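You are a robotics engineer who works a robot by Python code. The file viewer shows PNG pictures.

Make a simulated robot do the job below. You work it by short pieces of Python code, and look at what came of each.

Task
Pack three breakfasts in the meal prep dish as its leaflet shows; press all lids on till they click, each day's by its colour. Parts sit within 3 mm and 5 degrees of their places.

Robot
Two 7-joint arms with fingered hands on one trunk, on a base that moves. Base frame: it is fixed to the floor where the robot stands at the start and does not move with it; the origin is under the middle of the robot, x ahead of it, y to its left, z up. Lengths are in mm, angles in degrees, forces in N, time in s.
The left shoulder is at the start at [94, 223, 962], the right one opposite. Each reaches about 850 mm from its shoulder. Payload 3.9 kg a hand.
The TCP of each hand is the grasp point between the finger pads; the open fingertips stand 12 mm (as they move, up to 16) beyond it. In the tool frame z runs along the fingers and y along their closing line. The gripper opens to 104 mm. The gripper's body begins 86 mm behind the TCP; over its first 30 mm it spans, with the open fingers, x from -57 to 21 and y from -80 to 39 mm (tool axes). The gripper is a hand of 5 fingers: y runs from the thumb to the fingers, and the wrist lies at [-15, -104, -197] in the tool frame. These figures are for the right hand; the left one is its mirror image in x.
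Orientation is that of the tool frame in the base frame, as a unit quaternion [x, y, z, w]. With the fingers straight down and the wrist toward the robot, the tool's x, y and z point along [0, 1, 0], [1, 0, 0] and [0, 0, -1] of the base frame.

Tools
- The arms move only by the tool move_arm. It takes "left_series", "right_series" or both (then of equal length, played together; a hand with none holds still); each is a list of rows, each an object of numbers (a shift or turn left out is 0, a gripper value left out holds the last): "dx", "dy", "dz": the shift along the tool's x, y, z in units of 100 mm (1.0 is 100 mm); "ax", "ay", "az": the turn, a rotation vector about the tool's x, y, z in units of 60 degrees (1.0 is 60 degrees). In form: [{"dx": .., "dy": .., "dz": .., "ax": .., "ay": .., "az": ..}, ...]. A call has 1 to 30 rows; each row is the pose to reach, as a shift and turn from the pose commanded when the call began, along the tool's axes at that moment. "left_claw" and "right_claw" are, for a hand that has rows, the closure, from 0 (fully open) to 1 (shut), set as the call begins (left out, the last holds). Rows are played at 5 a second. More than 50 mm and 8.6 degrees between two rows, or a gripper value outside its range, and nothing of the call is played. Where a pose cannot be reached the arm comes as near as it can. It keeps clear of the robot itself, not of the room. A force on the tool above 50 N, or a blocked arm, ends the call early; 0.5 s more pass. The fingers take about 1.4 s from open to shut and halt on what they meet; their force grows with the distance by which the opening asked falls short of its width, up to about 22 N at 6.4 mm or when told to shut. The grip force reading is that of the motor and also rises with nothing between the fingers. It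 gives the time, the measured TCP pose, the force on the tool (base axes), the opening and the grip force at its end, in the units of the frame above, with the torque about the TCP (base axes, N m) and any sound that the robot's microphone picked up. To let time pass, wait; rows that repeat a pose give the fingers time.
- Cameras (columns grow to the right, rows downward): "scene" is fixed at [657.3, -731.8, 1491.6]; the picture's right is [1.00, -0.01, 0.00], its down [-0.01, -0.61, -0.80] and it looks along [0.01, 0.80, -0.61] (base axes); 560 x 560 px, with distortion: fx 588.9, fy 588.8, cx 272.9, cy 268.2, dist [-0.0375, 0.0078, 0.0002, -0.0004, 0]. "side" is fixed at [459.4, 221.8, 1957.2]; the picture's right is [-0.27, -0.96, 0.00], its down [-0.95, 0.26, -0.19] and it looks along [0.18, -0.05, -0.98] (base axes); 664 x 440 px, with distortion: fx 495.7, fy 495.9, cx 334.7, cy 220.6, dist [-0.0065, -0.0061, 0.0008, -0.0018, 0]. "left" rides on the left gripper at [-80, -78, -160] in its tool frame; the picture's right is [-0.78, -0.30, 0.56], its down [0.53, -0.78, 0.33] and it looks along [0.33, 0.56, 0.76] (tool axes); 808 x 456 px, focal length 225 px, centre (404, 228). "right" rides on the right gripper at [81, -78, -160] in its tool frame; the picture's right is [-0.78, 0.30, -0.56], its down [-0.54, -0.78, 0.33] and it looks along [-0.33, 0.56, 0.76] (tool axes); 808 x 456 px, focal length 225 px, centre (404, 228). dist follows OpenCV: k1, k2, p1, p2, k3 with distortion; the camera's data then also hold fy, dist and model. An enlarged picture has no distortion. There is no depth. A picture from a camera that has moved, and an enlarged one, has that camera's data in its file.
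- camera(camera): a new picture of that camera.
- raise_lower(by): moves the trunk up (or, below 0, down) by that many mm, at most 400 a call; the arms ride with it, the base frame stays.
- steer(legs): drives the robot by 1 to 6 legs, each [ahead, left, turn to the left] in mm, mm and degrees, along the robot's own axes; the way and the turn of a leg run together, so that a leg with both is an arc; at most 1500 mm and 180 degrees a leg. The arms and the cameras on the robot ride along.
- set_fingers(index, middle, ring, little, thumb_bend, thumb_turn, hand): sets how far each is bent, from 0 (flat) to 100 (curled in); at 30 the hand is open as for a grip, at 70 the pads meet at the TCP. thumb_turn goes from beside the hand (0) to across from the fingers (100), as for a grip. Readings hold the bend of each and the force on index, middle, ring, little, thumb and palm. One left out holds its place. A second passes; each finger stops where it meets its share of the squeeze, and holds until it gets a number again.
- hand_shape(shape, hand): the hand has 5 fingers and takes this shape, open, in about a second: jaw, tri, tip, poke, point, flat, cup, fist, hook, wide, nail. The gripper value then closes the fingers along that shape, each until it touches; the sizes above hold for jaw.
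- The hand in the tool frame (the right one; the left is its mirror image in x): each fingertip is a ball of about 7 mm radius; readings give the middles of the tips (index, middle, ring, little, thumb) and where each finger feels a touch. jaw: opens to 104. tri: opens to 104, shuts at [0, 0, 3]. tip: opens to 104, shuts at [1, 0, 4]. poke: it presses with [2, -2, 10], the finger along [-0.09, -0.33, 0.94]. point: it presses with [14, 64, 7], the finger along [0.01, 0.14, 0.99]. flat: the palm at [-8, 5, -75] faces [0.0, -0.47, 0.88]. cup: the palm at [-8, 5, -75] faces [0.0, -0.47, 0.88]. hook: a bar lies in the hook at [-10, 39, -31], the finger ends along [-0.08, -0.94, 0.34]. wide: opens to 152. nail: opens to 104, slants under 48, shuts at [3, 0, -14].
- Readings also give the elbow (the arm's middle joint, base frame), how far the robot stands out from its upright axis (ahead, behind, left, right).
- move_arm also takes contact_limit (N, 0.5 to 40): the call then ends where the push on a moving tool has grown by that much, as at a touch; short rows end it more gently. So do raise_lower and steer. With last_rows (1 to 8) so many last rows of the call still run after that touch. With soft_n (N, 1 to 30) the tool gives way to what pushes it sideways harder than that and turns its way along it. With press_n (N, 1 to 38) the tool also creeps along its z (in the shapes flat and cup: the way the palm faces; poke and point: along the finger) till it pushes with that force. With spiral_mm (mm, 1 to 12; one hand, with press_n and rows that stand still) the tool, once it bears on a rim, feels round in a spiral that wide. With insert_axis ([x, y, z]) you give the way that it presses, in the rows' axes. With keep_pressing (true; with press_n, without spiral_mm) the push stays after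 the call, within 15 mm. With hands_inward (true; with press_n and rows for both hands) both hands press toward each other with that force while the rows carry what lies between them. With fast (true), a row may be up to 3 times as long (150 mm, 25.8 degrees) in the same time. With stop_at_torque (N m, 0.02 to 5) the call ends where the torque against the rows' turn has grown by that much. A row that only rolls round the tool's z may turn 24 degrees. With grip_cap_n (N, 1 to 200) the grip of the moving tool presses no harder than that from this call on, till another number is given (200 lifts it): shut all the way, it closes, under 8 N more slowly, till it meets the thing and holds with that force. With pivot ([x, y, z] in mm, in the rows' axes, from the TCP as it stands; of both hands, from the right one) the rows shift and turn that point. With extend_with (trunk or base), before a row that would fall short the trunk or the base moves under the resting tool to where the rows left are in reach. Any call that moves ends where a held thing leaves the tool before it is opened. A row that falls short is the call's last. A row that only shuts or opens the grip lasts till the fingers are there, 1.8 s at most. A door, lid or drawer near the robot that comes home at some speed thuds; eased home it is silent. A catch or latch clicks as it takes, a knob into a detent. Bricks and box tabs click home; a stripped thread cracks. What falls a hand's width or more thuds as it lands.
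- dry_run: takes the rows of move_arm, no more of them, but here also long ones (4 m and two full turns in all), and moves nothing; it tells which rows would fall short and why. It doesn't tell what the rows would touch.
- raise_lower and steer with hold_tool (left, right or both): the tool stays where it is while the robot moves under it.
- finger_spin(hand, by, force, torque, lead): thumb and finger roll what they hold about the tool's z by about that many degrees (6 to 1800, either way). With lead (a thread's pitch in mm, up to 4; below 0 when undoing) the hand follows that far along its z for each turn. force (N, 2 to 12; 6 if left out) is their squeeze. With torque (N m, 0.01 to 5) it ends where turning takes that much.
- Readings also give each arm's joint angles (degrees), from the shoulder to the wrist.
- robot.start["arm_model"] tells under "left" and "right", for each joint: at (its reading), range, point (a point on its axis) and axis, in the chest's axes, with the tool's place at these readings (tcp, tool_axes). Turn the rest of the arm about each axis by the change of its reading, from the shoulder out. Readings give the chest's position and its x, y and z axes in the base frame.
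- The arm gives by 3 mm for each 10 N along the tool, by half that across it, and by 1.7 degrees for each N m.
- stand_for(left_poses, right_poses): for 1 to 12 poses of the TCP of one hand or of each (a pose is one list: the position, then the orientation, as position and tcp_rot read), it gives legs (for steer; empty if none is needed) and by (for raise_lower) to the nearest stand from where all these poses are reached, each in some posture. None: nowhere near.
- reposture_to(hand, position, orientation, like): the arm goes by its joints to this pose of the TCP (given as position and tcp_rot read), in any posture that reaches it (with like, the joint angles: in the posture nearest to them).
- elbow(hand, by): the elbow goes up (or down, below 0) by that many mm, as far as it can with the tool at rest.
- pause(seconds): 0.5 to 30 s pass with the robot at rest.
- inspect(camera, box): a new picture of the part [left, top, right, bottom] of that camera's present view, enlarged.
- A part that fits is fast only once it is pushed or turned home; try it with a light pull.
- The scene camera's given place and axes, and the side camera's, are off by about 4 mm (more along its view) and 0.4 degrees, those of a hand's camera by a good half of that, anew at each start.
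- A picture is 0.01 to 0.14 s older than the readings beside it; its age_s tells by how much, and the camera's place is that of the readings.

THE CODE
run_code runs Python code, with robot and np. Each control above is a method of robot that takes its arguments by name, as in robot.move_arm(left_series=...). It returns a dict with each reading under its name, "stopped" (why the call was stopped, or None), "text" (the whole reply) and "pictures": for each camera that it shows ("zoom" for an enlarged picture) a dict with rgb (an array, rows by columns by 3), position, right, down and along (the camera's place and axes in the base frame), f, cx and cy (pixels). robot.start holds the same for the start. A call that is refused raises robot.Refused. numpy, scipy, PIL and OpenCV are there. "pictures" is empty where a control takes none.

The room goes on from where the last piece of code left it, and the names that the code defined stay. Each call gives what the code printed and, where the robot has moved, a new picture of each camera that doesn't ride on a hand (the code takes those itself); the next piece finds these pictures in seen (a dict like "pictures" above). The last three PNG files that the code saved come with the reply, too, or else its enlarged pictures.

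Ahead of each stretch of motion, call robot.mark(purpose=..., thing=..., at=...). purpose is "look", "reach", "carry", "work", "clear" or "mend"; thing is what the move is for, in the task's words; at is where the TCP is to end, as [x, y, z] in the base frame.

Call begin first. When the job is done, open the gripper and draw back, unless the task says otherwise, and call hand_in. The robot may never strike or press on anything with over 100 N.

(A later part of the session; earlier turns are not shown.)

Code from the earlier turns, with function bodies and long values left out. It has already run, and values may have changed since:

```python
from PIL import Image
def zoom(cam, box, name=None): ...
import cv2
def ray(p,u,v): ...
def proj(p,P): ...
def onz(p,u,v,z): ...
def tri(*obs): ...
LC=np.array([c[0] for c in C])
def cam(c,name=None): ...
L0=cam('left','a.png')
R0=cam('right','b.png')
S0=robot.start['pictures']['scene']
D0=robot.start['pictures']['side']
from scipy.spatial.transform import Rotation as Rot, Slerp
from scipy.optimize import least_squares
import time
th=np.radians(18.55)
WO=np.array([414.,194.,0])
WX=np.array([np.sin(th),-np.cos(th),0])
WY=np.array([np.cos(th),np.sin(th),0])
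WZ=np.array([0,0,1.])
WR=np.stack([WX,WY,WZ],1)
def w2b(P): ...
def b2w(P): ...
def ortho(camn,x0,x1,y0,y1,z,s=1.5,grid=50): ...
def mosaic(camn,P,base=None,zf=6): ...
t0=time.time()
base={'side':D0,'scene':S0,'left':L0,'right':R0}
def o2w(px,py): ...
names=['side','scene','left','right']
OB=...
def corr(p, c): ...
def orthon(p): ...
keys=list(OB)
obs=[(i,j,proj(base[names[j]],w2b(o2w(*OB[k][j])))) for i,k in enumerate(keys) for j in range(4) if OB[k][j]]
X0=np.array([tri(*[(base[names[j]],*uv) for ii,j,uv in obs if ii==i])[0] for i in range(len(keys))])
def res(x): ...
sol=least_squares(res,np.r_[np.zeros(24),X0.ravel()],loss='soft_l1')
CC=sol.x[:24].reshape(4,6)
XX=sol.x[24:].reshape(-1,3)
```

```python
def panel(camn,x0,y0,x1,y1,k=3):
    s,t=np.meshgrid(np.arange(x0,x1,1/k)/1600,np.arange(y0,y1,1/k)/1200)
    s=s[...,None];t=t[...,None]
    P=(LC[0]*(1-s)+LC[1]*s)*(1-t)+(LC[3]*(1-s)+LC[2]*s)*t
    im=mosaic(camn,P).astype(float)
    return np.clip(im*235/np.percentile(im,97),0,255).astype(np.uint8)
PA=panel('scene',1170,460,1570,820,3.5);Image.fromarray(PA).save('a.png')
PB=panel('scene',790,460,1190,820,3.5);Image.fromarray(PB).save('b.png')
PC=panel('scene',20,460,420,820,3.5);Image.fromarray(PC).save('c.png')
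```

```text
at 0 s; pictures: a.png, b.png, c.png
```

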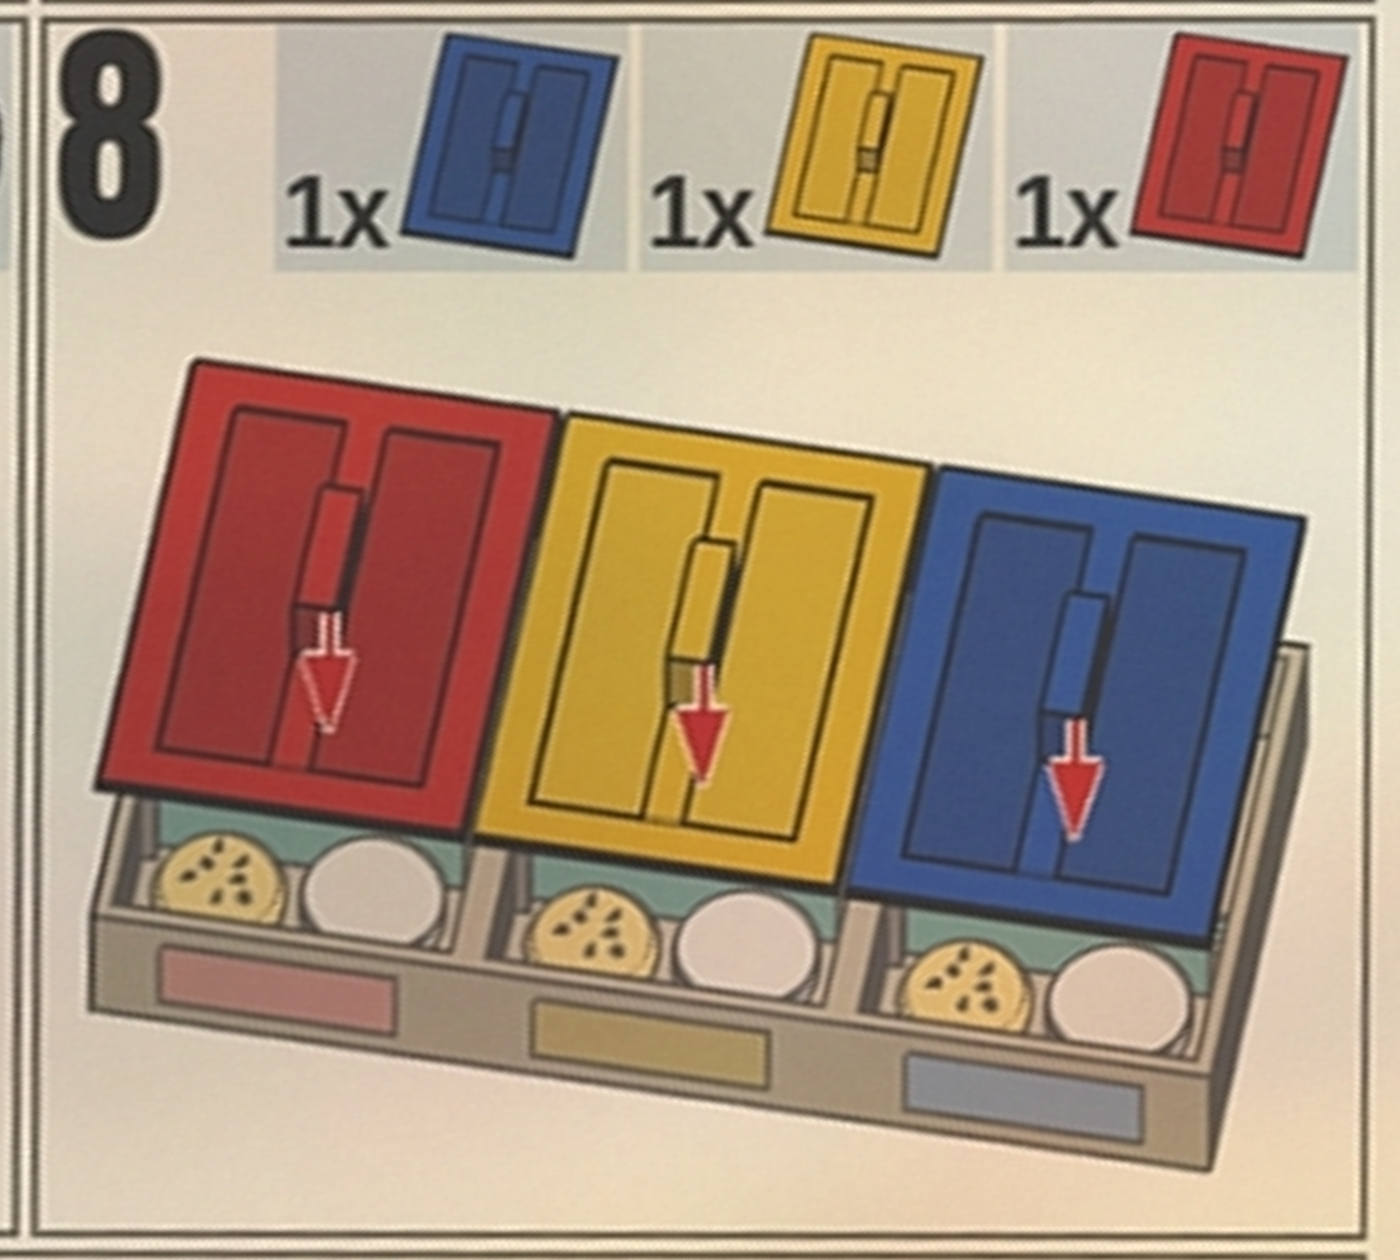

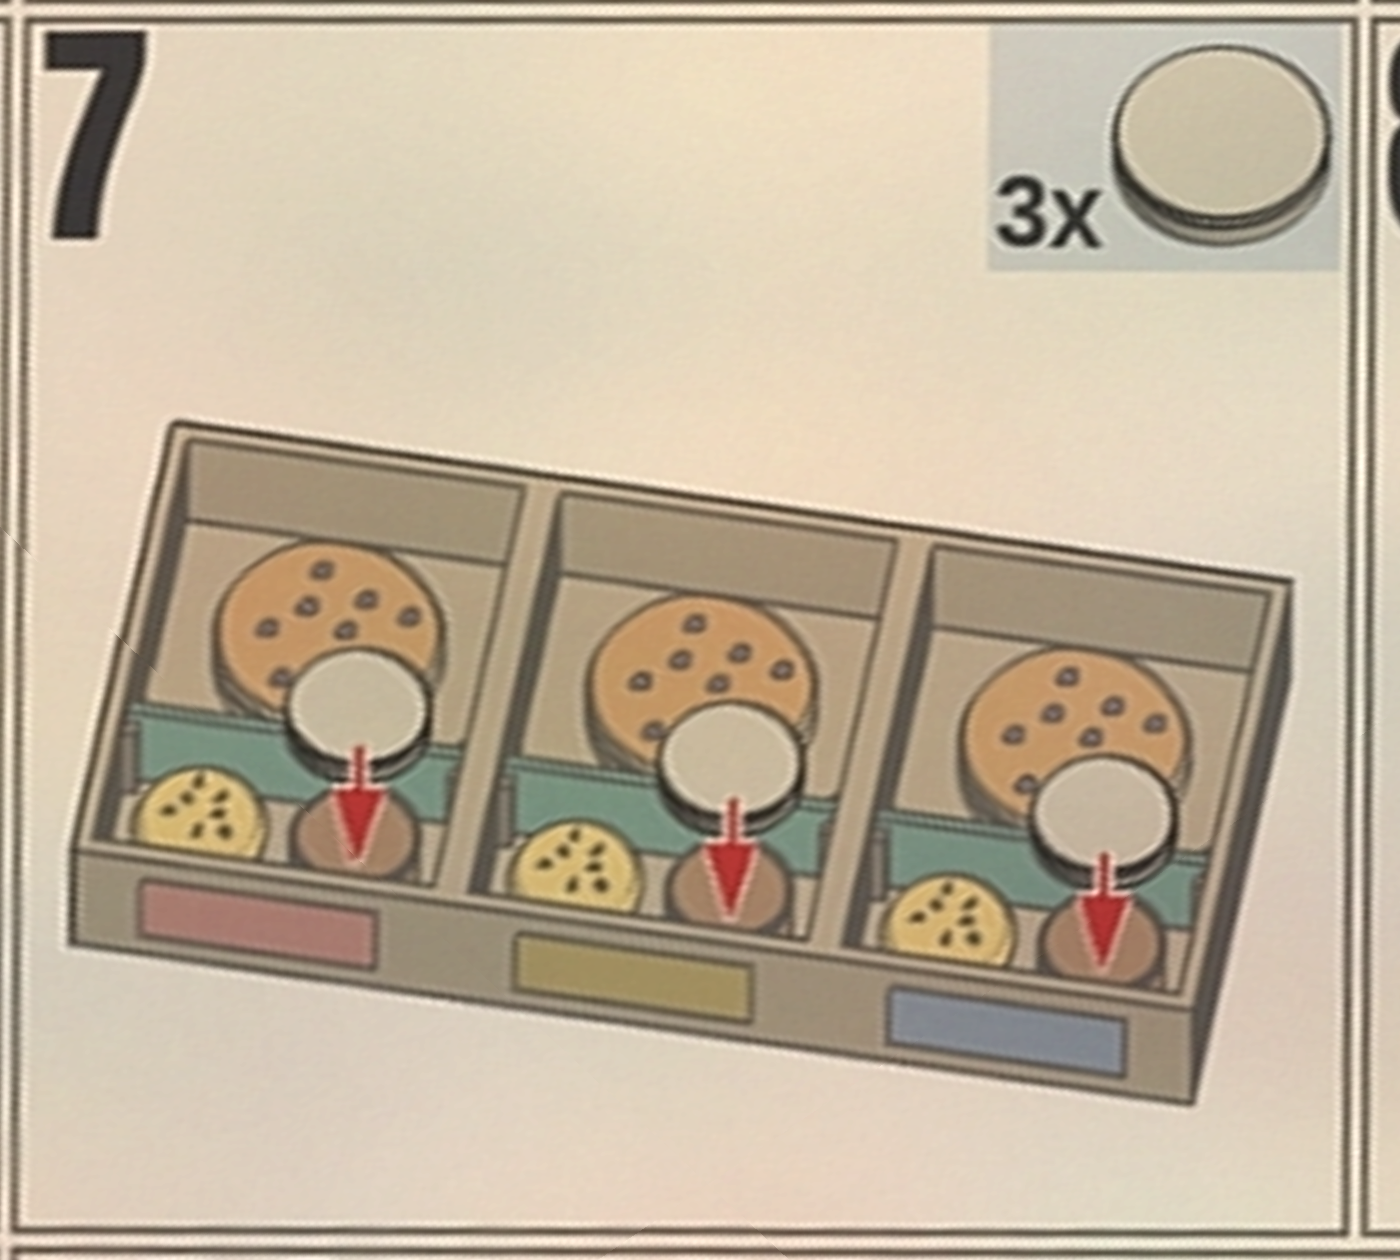

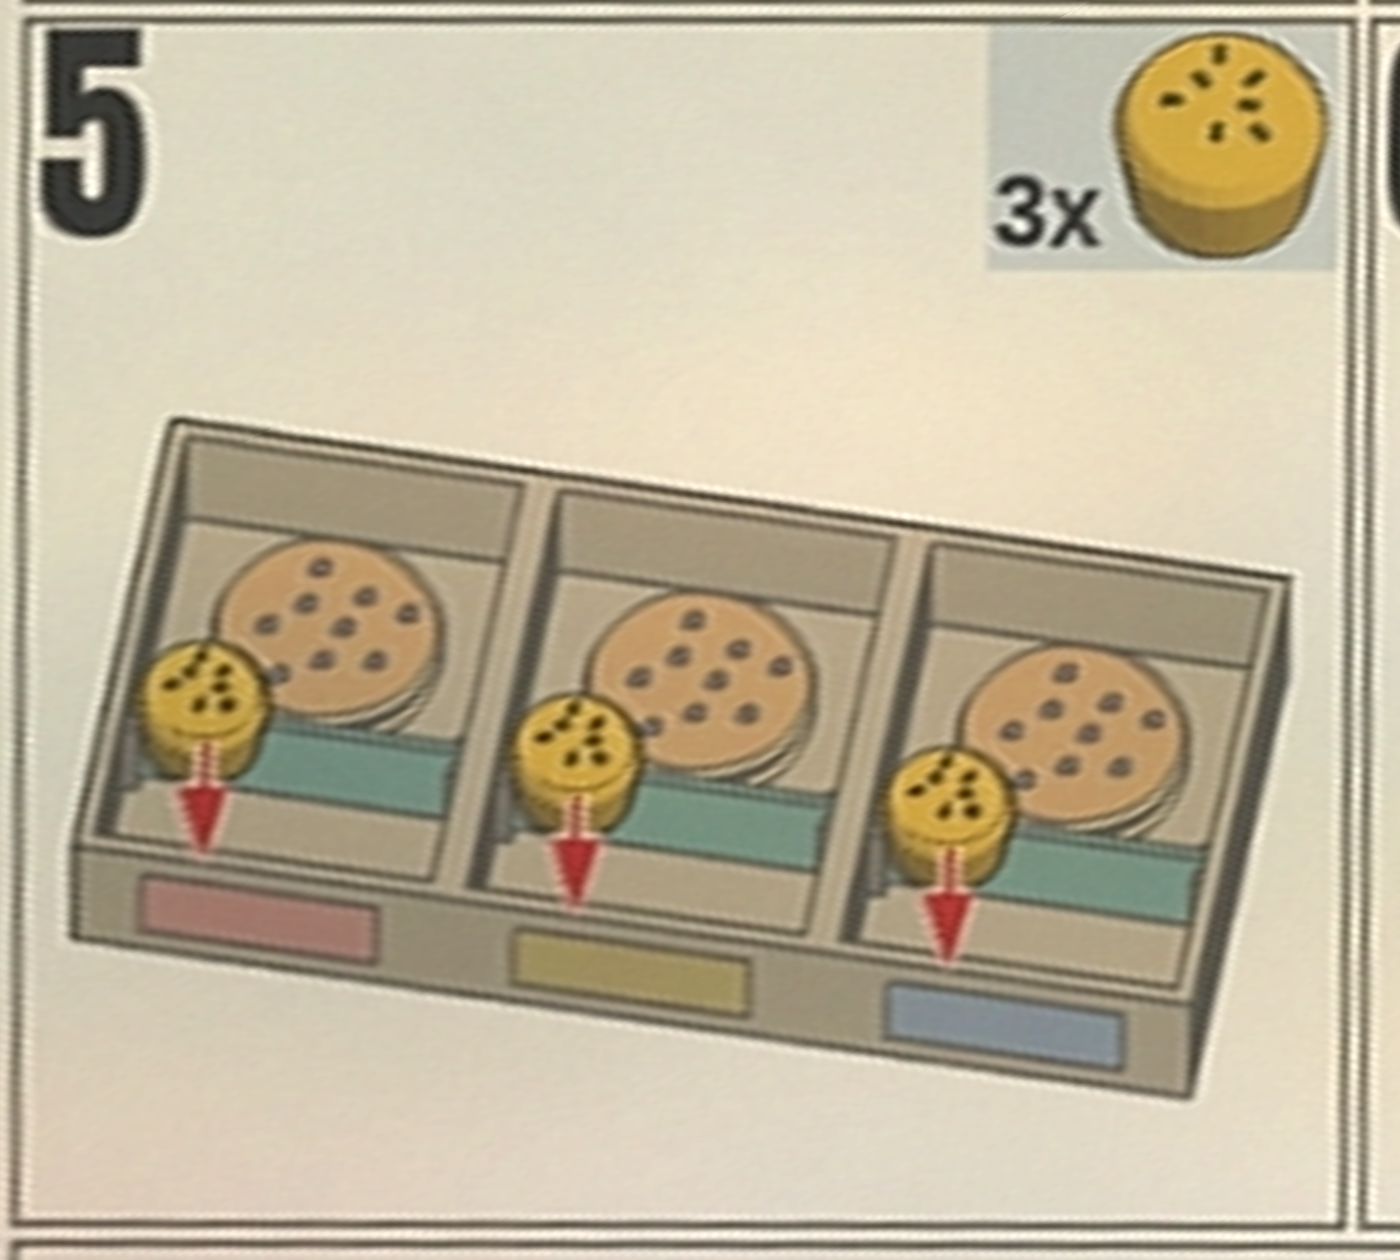

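```python
def zoomat(c,P,size,name=None,b=None):
    b=b or (base[c] if c in('scene','side') else cam(c))
    H,W=b['rgb'].shape[:2]
    uv=proj(b,P);d=(np.asarray(P)-b['position'])@b['along']
    h=min(size*b['f']/d,H);w=h*W/H
    l=float(np.clip(uv[0]-w/2,0,W-w));t=float(np.clip(uv[1]-h/2,0,H-h))
    return zoom(c,[l,t,l+w,t+h],name)
def tile(ims,name,cols=2):
    ims=[i['rgb'] if isinstance(i,dict) else i for i in ims]
    h=max(i.shape[0] for i in ims);w=max(i.shape[1] for i in ims)
    rows=-(-len(ims)//cols);o=np.zeros((rows*h,cols*w,3),np.uint8)
    for k,i in enumerate(ims): o[k//cols*h:k//cols*h+i.shape[0],k%cols*w:k%cols*w+i.shape[1]]=i
    Image.fromarray(o).save(name)
st=robot.start
a=zoomat('scene',np.array(st['right_position'])+[-10,0,40],200)
b=zoomat('scene',np.array(st['left_position'])+[-10,0,40],220)
c=zoomat('right',np.array(st['right_position'])+[0,0,10],200)
d=zoomat('left',np.array(st['left_position'])+[0,0,10],200)
tile([a,b,c,d],'a.png')
tile([zoomat('left',w2b([369,69,812]),60),zoomat('left',w2b([243,69,812]),60),zoomat('right',w2b([130,69,812]),70),zoomat('right',w2b([250,69,812]),70)],'b.png')
tile([zoomat('right',w2b([-65,262,795]),60),zoomat('left',w2b([-215,336,805]),60),zoomat('right',w2b([150,374,795]),70),zoomat('right',w2b([460,90,800]),90)],'c.png')
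```

```text
at 0 s; pictures: a.png, b.png, c.png
```

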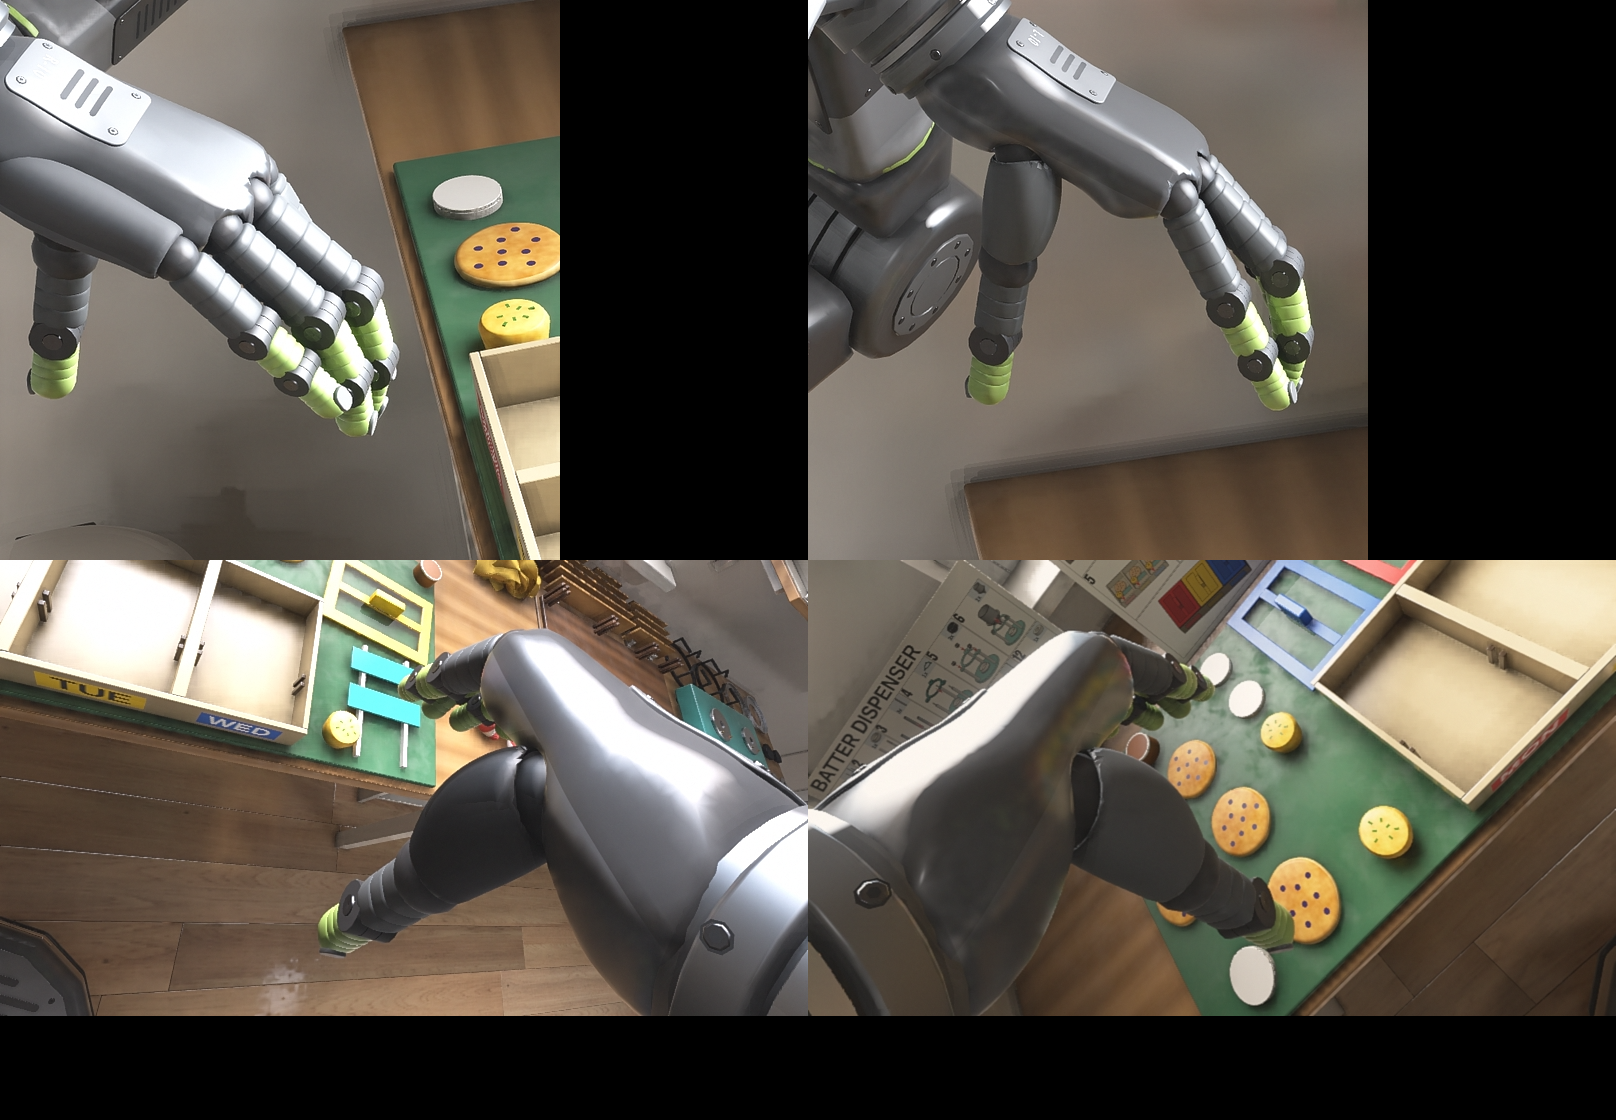

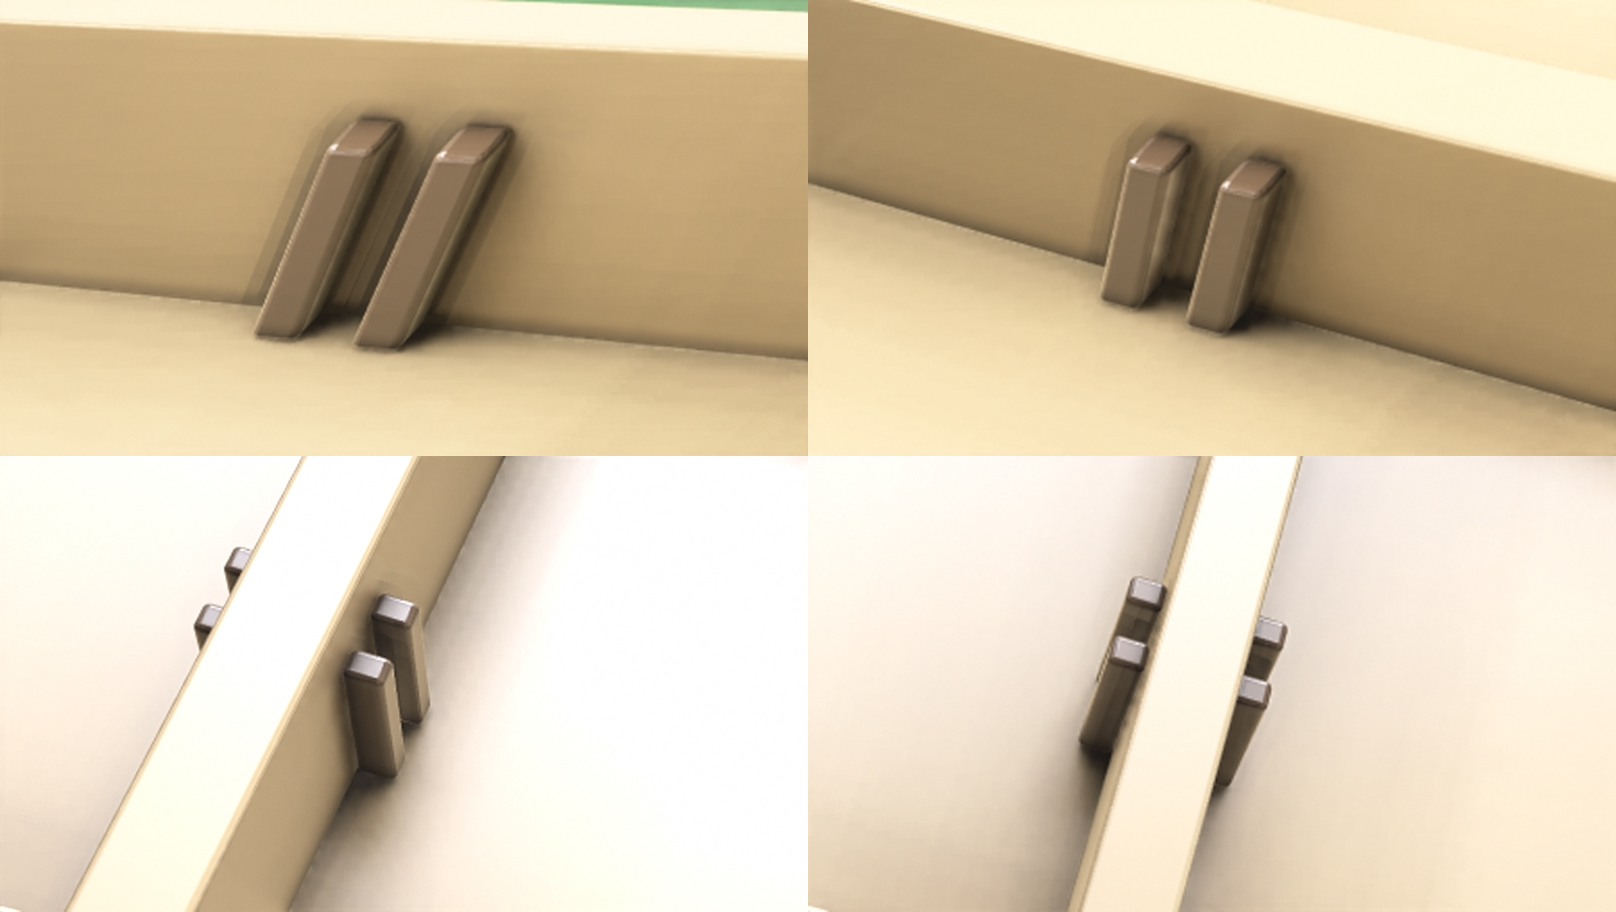

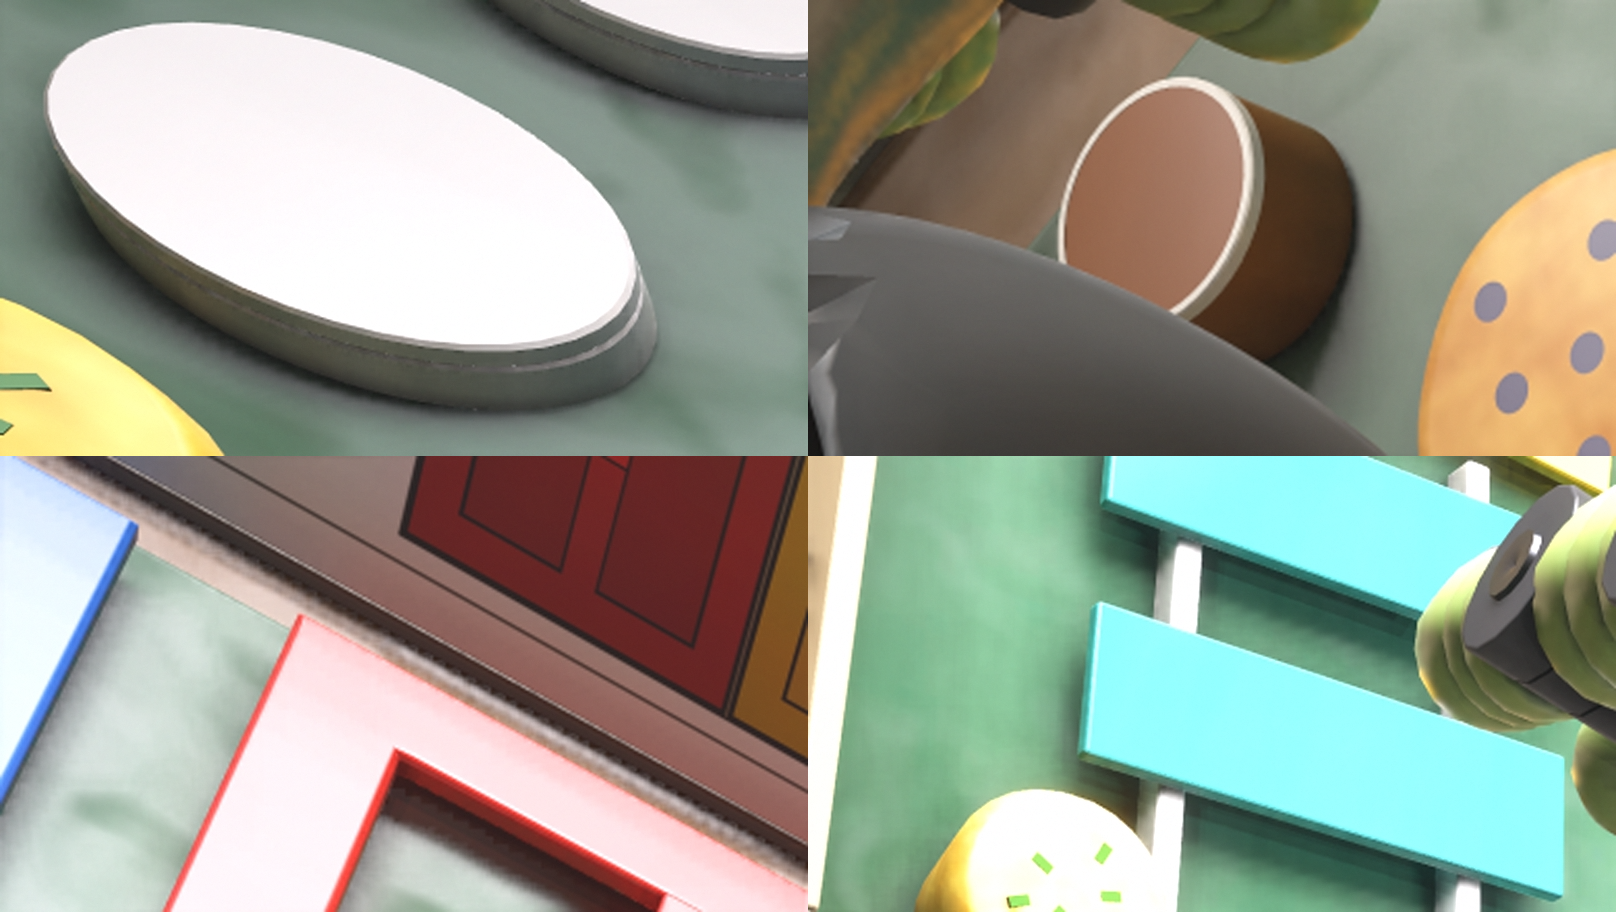

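```python
CAL={'side':CC[0].copy(),'scene':CC[1].copy()}
def Rq(q): return Rot.from_quat(q).as_matrix()
for j,h in ((2,'left'),(3,'right')):
    R=Rq(st[h+'_tcp_rot']); CAL[h]=np.r_[R.T@CC[j,:3],R.T@CC[j,3:]]
ST=dict(st)
def cal(p,c,state=None):
    state=state or ST
    if c in('side','scene'): return corr(p,CAL[c])
    R=Rq(state[c+'_tcp_rot']); return corr(p,np.r_[R@CAL[c][:3],R@CAL[c][3:]])
ra=cal(zoomat('left',w2b([369,69,812]),60),'left');rb=cal(zoomat('left',w2b([243,69,812]),60),'left')
rc=cal(zoomat('right',w2b([130,69,812]),70),'right');rd=cal(zoomat('right',w2b([250,69,812]),70),'right')
for a,b in [((1160-808,152),(1146-808,590-456)),((1252-808,178),(1128-808,650-456))]:
    X,e=tri((rb,*a),(rd,*b));print('rib top',b2w(X),e)
for pt in [(398,607-456),(368,665-456)]: print(b2w(onz(rc,*pt,823.5)))
for pt in [(1270-808,630-456),(1254-808,688-456)]: print(b2w(onz(rd,*pt,823.5)))
for pt in [(365,138),(475,142)]: print(b2w(onz(ra,*pt,823.5)))
def onplane(p,u,v,P0,n):
    o,d=ray(p,u,v); return o+d*((P0-o)@n)/(d@n)
for pt in [(0,281),(807,358),(0,23),(807,58)]: print('wall',b2w(onplane(ra,*pt,w2b([370,0,0]),WX)))
# base outline
print(tri((D0,420,352),(L0,690,321)),tri((D0,420,352),(R0,180,335)))
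for pt in [(349,420),(372,362),(420,352),(483,366),(513,410)]: print(onz(D0,*pt,250))
r=robot.camera(camera='scene'); print(r.keys())
```

```text
rib top [240.3  74.6 825.3] [0.2, 0.2]
rib top [240.3  64.1 825. ] [0.2, 0.2]
[131.   76.1 823.5]
[130.8  65.  823.5]
[258.   75.9 823.5]
[257.9  65.4 823.5]
[367.7  74.8 823.5]
[368.2  64.3 823.5]
wall [370.  109.1 795.1]
wall [370.   25.5 795.6]
wall [370.  117.8 834.7]
wall [370.   39.7 834.9]
(array([291.7,  14.5, 507.6]), [5.8, 5.8]) (array([287.2,  16.3, 503.3]), [9.8, 9.8])
[126.4 266.1 250. ]
[281.2 142.6 250. ]
[268.7 -21.  250. ]
[ 168.7 -209.6  250. ]
[  10.1 -259.9  250. ]
dict_keys(['stopped', 'text', 'taken', 'pictures'])
at 0 s; pictures: 158_zoom.png, 160_zoom.png, 162_zoom.png
```

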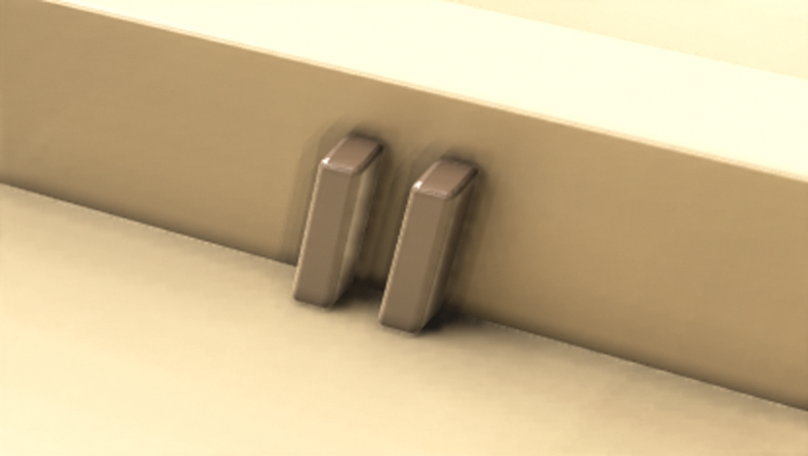

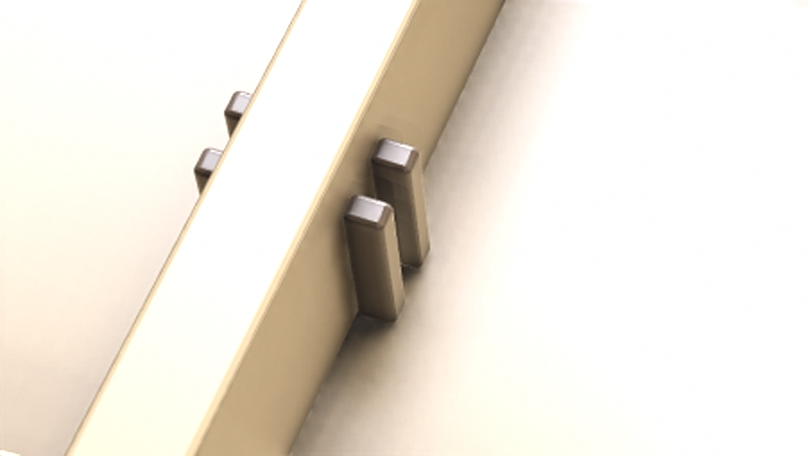

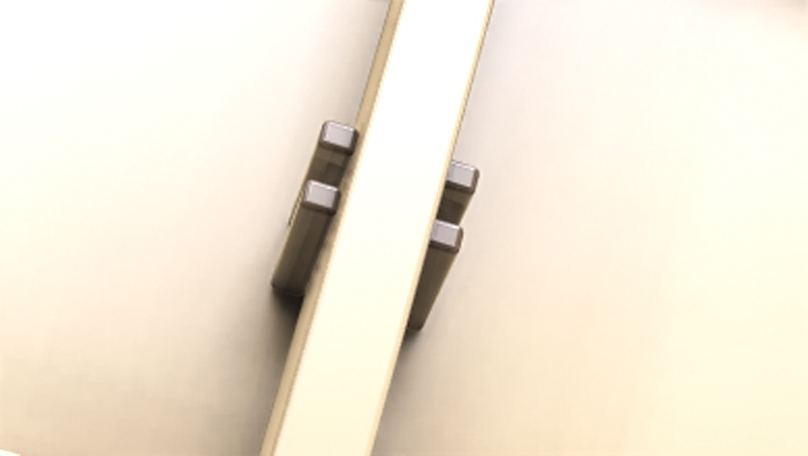

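```python
AM=robot.start['arm_model']
def rotv(a,t):
    a=a/np.linalg.norm(a);K=np.array([[0,-a[2],a[1]],[a[2],0,-a[0]],[-a[1],a[0],0]])
    return np.eye(3)+np.sin(t)*K+(1-np.cos(t))*K@K
for h in AM:
    for k in('at','range','point','axis','tcp','tool_axes'): AM[h][k]=np.array(AM[h][k],float)
def fk(h,q):
    m=AM[h];R=np.eye(3);t=np.zeros(3);pts=[];axs=[]
    for i in range(7):
        pts.append(R@m['point'][i]+t);axs.append(R@m['axis'][i])
        Ri=rotv(m['axis'][i],np.radians(q[i]-m['at'][i]))
        t=t+R@(m['point'][i]-Ri@m['point'][i]);R=R@Ri
    return R@m['tcp']+t,R@m['tool_axes'].T,np.array(pts),np.array(axs)
def chest(s): return np.array(s['chest position']),np.array(s['chest axes']).T
def ik(h,p,R,q0,ch,it=60,w=0.15):
    c,A=ch;p=A.T@(p-c);R=A.T@R;q=np.array(q0,float);rg=AM[h]['range'];mid=rg.mean(1);hw=(rg[:,1]-rg[:,0])/2
    for k in range(it):
        pp,RR,pts,axs=fk(h,q)
        e=np.r_[(p-pp)/300,Rot.from_matrix(R@RR.T).as_rotvec()]
        J=np.concatenate([np.cross(axs,pp-pts).T/300,axs.T])
        Jp=J.T@np.linalg.inv(J@J.T+1e-3*np.eye(6))
        n=np.linalg.norm(e)
        dq=Jp@(e*min(1,0.4/max(n,1e-9)))
        if k<it-8: dq+=(np.eye(7)-np.linalg.pinv(J)@J)@(-w*((q-mid)/hw)**5)
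        q=np.clip(q+np.degrees(dq),rg[:,0],rg[:,1])
    pp,RR,pts,axs=fk(h,q)
    err=np.linalg.norm(p-pp)+np.degrees(Rot.from_matrix(R@RR.T).magnitude())
    return q,err,float(np.min(np.minimum(q-rg[:,0],rg[:,1]-q))),c+A@pts[3]
RD=np.array([[1.*0,1,0],[1,0,0],[0,0,-1]]) # fingers down, base
def ori(psi=0,pitch=0,roll=0):
    # psi: yaw in work frame; pitch about tool x (>0: fingers point ahead), roll about tool y
    R=Rot.from_euler('z',np.degrees(th)+psi,degrees=True).as_matrix()@RD
    return R@Rot.from_euler('y',roll,degrees=True).as_matrix()@Rot.from_euler('x',-pitch,degrees=True).as_matrix()
def quat(R): return Rot.from_matrix(R).as_quat()
print(ori(0,45)[:,2]@WR, ori(0,0,20)[:,2]@WR)
for h in('left','right'):
    c,A=chest(st);p,R,pts,_=fk(h,st[h+'_joint angles']);print(c+A@p,st[h+'_position'],c+A@pts[5], b2w(c+A@pts[1]))
def pose(P,R): return [float(x) for x in list(w2b(P))+list(quat(R))]
LP=[pose([60,69,825],ori(0)),pose([313,69,825],ori(0)),pose([-283,332,810],ori(0)),pose([-275,250,797],ori(0)),pose([-257,35,797],ori(0)),pose([60,124,802],ori(-45)),pose([339,35,822],ori(-45)),pose([86,35,822],ori(-45))]
RP=[pose([520,84,800],ori(0)),pose([445,360,795],ori(0)),pose([560,352,810],ori(0)),pose([60,92,855],ori(90)),pose([313,92,855],ori(90)),pose([55,285,812],ori(90)),pose([313,124,802],ori(45))]
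r=robot.stand_for(left_poses=LP,right_poses=RP);print(r['text'])
r=robot.stand_for(left_poses=LP);print(r['text'])
r=robot.stand_for(right_poses=RP);print(r['text'])
```

```text
[ 0.   0.7 -0.7] [-0.3  0.  -0.9]
[ 423.2  281.4 1052.4] [425.8, 282.1, 1052.2] [ 318.6  296.2 1249.6] [-129.9 -294.8  961.1]
[ 406.1 -153.4 1076. ] [409.5, -153.7, 1074.6] [ 301.4 -168.5 1273.1] [ 293.  -436.7  961.2]
legs: [[150.0, -75.0, 0.0], [0.0, 0.0, 30.0]]
by: 0.0
legs: []
by: -100.0
legs: [[300.0, 75.0, 0.0]]
by: 100.0
at 0 s; pictures: scene, side
```

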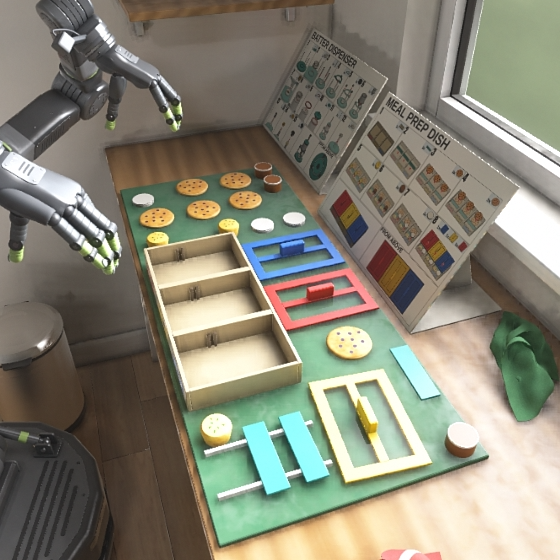

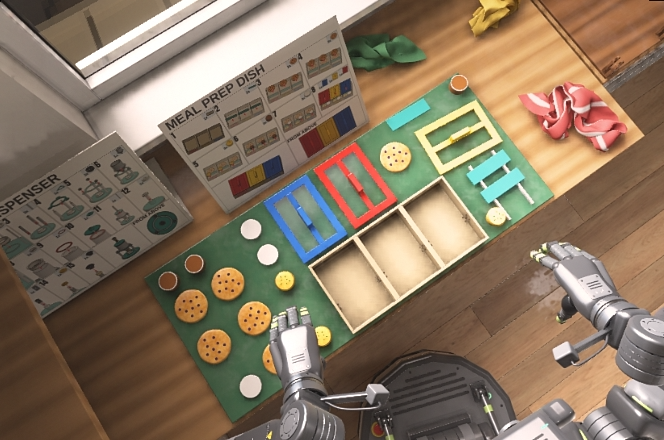

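```python
def chest_at(x,y,dz,hd=0,pitch=17.3):
    Rz=Rot.from_euler('z',np.degrees(th)+hd,degrees=True).as_matrix()
    return w2b([x,y,0])+Rz@np.array([54,1,972+dz]),Rz@Rot.from_euler('y',pitch,degrees=True).as_matrix()
TL={'div1':([60,69,825],ori(0)),'div3':([313,69,825],ori(0)),'cupFL':([-283,332,810],ori(0)),'pan':([-275,250,797],ori(0)),'cl3':([-257,35,797],ori(0)),
 'panin1':([60,124,802],ori(-45)),'cup3in':([339,35,822],ori(-45)),'cup1in':([86,35,822],ori(-45)),'egg1in':([34,35,822],ori(45,0,-20)),'ho':([250,90,980],ori(0))}
TR={'d1':([536,84,800],ori(0)),'d3':([458,360,795],ori(0)),'cup3':([560,352,810],ori(0)),'lid1':([60,92,855],ori(90)),'lid3':([313,92,855],ori(90)),'blue':([55,285,812],ori(90)),'pan3':([313,124,802],ori(45)),'ho':([294,90,970],ori(0,90))}
seeds=[[60,30,-30,90,60,-60,0],[30,30,0,80,0,-40,0],[90,60,-60,90,90,-60,50],[30,30,0,80,90,60,-90],[30,30,0,80,-90,-60,90]]
def best(h,P,R,ch,sd=None):
    out=[ik(h,w2b(P),R,s,ch,it=50) for s in (sd or [st[h+'_joint angles']]+seeds[:2])]
    out.sort(key=lambda o:(o[1]>1.5,-o[2] if o[1]<=1.5 else o[1]));return out[0]
t0=time.time()
for x,y,dz in [(180,-360,0),(180,-360,100),(180,-300,100),(180,-300,200),(180,-260,150)]:
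    ch=chest_at(x,y,dz);print(x,y,dz)
    for h,T in(('left',TL),('right',TR)):
        print('  ',h,{k:(lambda o:round(o[2]) if o[1]<1.5 else 'X%d'%o[1])(best(h,*v,ch)) for k,v in T.items()})
print(time.time()-t0)
```

```text
180 -360 0
   left {'div1': 5, 'div3': 18, 'cupFL': 48, 'pan': 50, 'cl3': 14, 'panin1': 20, 'cup3in': 25, 'cup1in': 4, 'egg1in': 'X40', 'ho': 21}
   right {'d1': 12, 'd3': 47, 'cup3': 49, 'lid1': 34, 'lid3': 32, 'blue': 12, 'pan3': 20, 'ho': 'X34'}
180 -360 100
   left {'div1': 4, 'div3': 16, 'cupFL': 60, 'pan': 58, 'cl3': 16, 'panin1': 21, 'cup3in': 25, 'cup1in': 3, 'egg1in': 'X34', 'ho': 25}
   right {'d1': 13, 'd3': 57, 'cup3': 60, 'lid1': 36, 'lid3': 30, 'blue': 12, 'pan3': 21, 'ho': 7}
180 -300 100
   left {'div1': 'X35', 'div3': 11, 'cupFL': 61, 'pan': 44, 'cl3': 8, 'panin1': 9, 'cup3in': 21, 'cup1in': 'X58', 'egg1in': 'X88', 'ho': 24}
   right {'d1': 3, 'd3': 54, 'cup3': 59, 'lid1': 34, 'lid3': 17, 'blue': 25, 'pan3': 9, 'ho': 1}
180 -300 200
   left {'div1': 1, 'div3': 14, 'cupFL': 70, 'pan': 51, 'cl3': 17, 'panin1': 17, 'cup3in': 24, 'cup1in': 0, 'egg1in': 'X23', 'ho': 22}
   right {'d1': 11, 'd3': 61, 'cup3': 65, 'lid1': 38, 'lid3': 21, 'blue': 22, 'pan3': 16, 'ho': 19}
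180 -260 150
   left {'div1': 'X58', 'div3': 7, 'cupFL': 57, 'pan': 39, 'cl3': 8, 'panin1': 5, 'cup3in': 18, 'cup1in': 'X88', 'egg1in': 'X80', 'ho': 19}
   right {'d1': 1, 'd3': 47, 'cup3': 51, 'lid1': 28, 'lid3': 10, 'blue': 29, 'pan3': 4, 'ho': 7}
11.236740827560425
at 0 s; pictures: none, as the robot has not moved
```

```python
TL['egg1b']=([34,35,822],ori(-45));TR['egg1in']=([34,35,822],ori(45));TR['egg3in']=([287,35,822],ori(45));TR['egg3']=([430,33,810],ori(0));TL['egg3in']=([287,35,822],ori(-45))
TR['cup3in']=([339,35,822],ori(45))
for x,y,dz,pt in [(180,-400,100,17),(180,-400,200,17),(180,-440,100,17),(180,-440,200,17),(180,-380,200,8),(220,-420,150,12),(140,-420,150,12)]:
    ch=chest_at(x,y,dz,0,pt);print(x,y,dz)
    for h,T in(('left',TL),('right',TR)):
        print('  ',h,{k:(lambda o:round(o[2]) if o[1]<1.5 else 'X%d'%o[1])(best(h,*v,ch)) for k,v in T.items()})
r=robot.dry_run(right_series=[{'dz':2.5}]);print(r['text'])
```

```text
180 -400 100
   left {'div1': 11, 'div3': 18, 'cupFL': 43, 'pan': 62, 'cl3': 21, 'panin1': 30, 'cup3in': 27, 'cup1in': 11, 'egg1in': 1, 'ho': 26, 'egg1b': 10, 'egg3in': 30}
   right {'d1': 20, 'd3': 55, 'cup3': 49, 'lid1': 34, 'lid3': 39, 'blue': 'X34', 'pan3': 30, 'ho': 13, 'egg1in': 29, 'egg3in': 10, 'egg3': 3, 'cup3in': 10}
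180 -400 200
   left {'div1': 17, 'div3': 19, 'cupFL': 32, 'pan': 66, 'cl3': 29, 'panin1': 36, 'cup3in': 27, 'cup1in': 17, 'egg1in': 10, 'ho': 27, 'egg1b': 17, 'egg3in': 35}
   right {'d1': 27, 'd3': 45, 'cup3': 40, 'lid1': 34, 'lid3': 43, 'blue': 'X119', 'pan3': 36, 'ho': 28, 'egg1in': 30, 'egg3in': 17, 'egg3': 11, 'cup3in': 17}
180 -440 100
   left {'div1': 19, 'div3': 19, 'cupFL': 5, 'pan': 61, 'cl3': 28, 'panin1': 39, 'cup3in': 27, 'cup1in': 19, 'egg1in': 8, 'ho': 27, 'egg1b': 18, 'egg3in': 36}
   right {'d1': 28, 'd3': 33, 'cup3': 23, 'lid1': 31, 'lid3': 41, 'blue': 'X81', 'pan3': 39, 'ho': 19, 'egg1in': 30, 'egg3in': 19, 'egg3': 11, 'cup3in': 19}
180 -440 200
   left {'div1': 25, 'div3': 19, 'cupFL': 'X43', 'pan': 53, 'cl3': 35, 'panin1': 45, 'cup3in': 27, 'cup1in': 25, 'egg1in': 16, 'ho': 28, 'egg1b': 24, 'egg3in': 36}
   right {'d1': 34, 'd3': 5, 'cup3': 'X10', 'lid1': 31, 'lid3': 49, 'blue': 'X148', 'pan3': 45, 'ho': 34, 'egg1in': 30, 'egg3in': 25, 'egg3': 18, 'cup3in': 24}
180 -380 200
   left {'div1': 14, 'div3': 18, 'cupFL': 43, 'pan': 70, 'cl3': 26, 'panin1': 32, 'cup3in': 27, 'cup1in': 14, 'egg1in': 7, 'ho': 27, 'egg1b': 13, 'egg3in': 32}
   right {'d1': 24, 'd3': 54, 'cup3': 49, 'lid1': 35, 'lid3': 38, 'blue': 'X36', 'pan3': 32, 'ho': 27, 'egg1in': 29, 'egg3in': 13, 'egg3': 8, 'cup3in': 13}
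220 -420 150
   left {'div1': 16, 'div3': 25, 'cupFL': 'X9', 'pan': 57, 'cl3': 33, 'panin1': 37, 'cup3in': 34, 'cup1in': 17, 'egg1in': 6, 'ho': 28, 'egg1b': 17, 'egg3in': 30}
   right {'d1': 23, 'd3': 43, 'cup3': 41, 'lid1': 26, 'lid3': 45, 'blue': 'X99', 'pan3': 37, 'ho': 26, 'egg1in': 23, 'egg3in': 18, 'egg3': 9, 'cup3in': 17}
140 -420 150
   left {'div1': 20, 'div3': 12, 'cupFL': 38, 'pan': 68, 'cl3': 22, 'panin1': 38, 'cup3in': 20, 'cup1in': 19, 'egg1in': 11, 'ho': 24, 'egg1b': 17, 'egg3in': 29}
   right {'d1': 31, 'd3': 37, 'cup3': 23, 'lid1': 40, 'lid3': 45, 'blue': 'X47', 'pan3': 37, 'ho': 21, 'egg1in': 35, 'egg3in': 17, 'egg3': 11, 'cup3in': 18}
right hand would fall short: row 1 (row 1: joint 4 at its end (1 is at the shoulder); short by 25.0 mm and 0.0 degrees; the last pose is in reach with the trunk moved by 50.0 mm; with extend_with the robot looks for a place from which the rows are in reach)
right fingertips at the last pose, as now bent (base frame): [[466.0, -148.0, 823.0], [467.0, -165.0, 822.0], [467.0, -182.0, 826.0], [465.0, -197.0, 845.0], [349.0, -154.0, 824.0]]
at 0 s; pictures: scene, side
```

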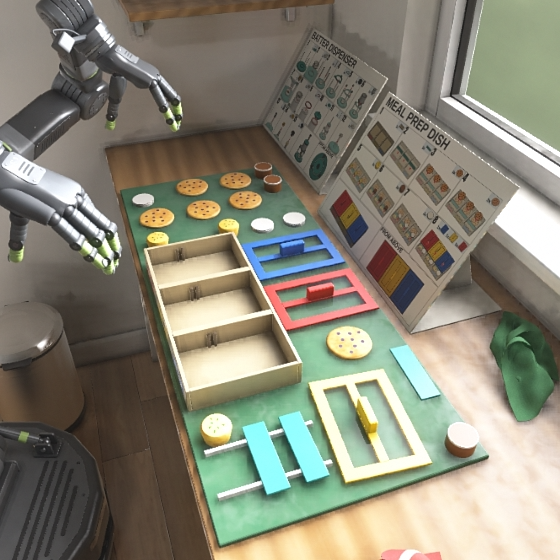

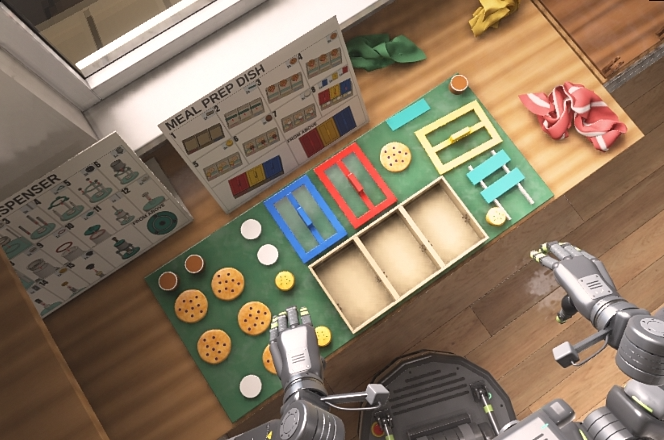

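```python
def upd(r,show=True):
    global ST
    ST={**ST,**{k:v for k,v in r.items() if k not in('pictures',)}}
    if show: brief(r)
    return r
def angs(R):
    # psi, pitch, roll as in ori()
    M=(Rot.from_euler('z',th).as_matrix()@RD).T@R
    a=Rot.from_matrix(M).as_euler('ZYX',degrees=True)
    return np.array([-a[0],-a[2],a[1]])
def brief(r,hands=('left','right')):
    print('t',r.get('time_s'),'stopped:',r.get('stopped'),{k:v for k,v in r.items() if 'sound' in k or 'heard' in k})
    for h in hands:
        if h+'_position' in r:
            print(' ',h,b2w(r[h+'_position']),angs(Rq(r[h+'_tcp_rot'])),'F',np.array(r[h+'_ft_force'])@WR,'gap',r[h+'_finger_gap'],'grip',r[h+'_gripper_force'],'ff',r[h+'_finger forces'],'q',np.round(r[h+'_joint angles']).astype(int))
robot.mark(purpose='reach',thing='dividers',at=list(w2b([536,84,800])))
r=upd(robot.raise_lower(by=170,hold_tool='both'));print(r['text'])
```

```text
t 3.1 stopped: None {}
  left [ -80.5   38.  1049.7] [-18.5  -0.2  -0.1] F [ 0.3 -0.2 -0.3] gap 103.8 grip 0.0 ff [0.1, 0.1, 0.0, 0.1, 0.0, 0.1] q [ 94  72 -70 127  73 -85  54]
  right [ 326.9 -116.1 1072.8] [-18.5  -0.2  -0.1] F [-0.2  0.2 -0.2] gap 103.9 grip 0.0 ff [0.0, 0.0, 0.1, 0.0, 0.0, 0.1] q [108  50 -80 129  74 -94  78]
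time_s: 3.1
left_position: [424.4, 282.4, 1049.7]
left_tcp_rot: [0.707, 0.707, -0.002, -0.001]
left_ft_force: [-0.1, -0.4, -0.3]
left_moment: [0.0, 0.01, 0.04]
left_finger_gap: 103.8
left_gripper_force: 0.0
left_shape: jaw
left_bend: [30.0, 30.0, 30.0, 30.0, 30.0, 97.0]
left_finger forces: [0.1, 0.1, 0.0, 0.1, 0.0, 0.1]
left_fingertips: [[-6.4, 57.9, 2.9], [11.0, 59.0, 3.4], [27.8, 60.2, -0.4], [43.2, 56.9, -18.3], [0.1, -59.4, 2.4]]
left_joint angles: [93.8, 71.6, -69.8, 126.7, 72.6, -85.0, 53.9]
left_elbow: [149.6, 530.3, 1157.0]
right_position: [407.9, -152.9, 1072.8]
right_tcp_rot: [0.707, 0.707, -0.002, -0.001]
right_ft_force: [0.1, 0.2, -0.2]
right_moment: [0.02, -0.02, 0.0]
right_finger_gap: 103.9
right_gripper_force: 0.0
right_shape: jaw
right_bend: [30.0, 30.0, 30.0, 30.0, 30.0, 97.0]
right_finger forces: [0.0, 0.0, 0.1, 0.0, 0.0, 0.1]
right_fingertips: [[6.4, 58.3, 2.9], [-11.3, 59.0, 5.2], [-28.3, 58.6, 0.0], [-42.3, 56.7, -19.1], [0.9, -58.9, 1.8]]
right_joint angles: [107.5, 49.6, -79.5, 129.1, 74.4, -93.7, 77.7]
right_elbow: [244.8, -458.8, 1209.2]
trunk travel left (down, up): [-270.0, 121.0]
robot x, y, heading: [2.9, -0.1, -0.1]
stands out: [502.0, 385.0, 600.0, 527.0]
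chest position: [-13.5, 1.0, 1151.9]
chest axes: [[0.9984, 0.0, -0.057], [0.0, 1.0, -0.0006], [0.057, 0.0006, 0.9984]]
at 3 s; pictures: scene, side
```

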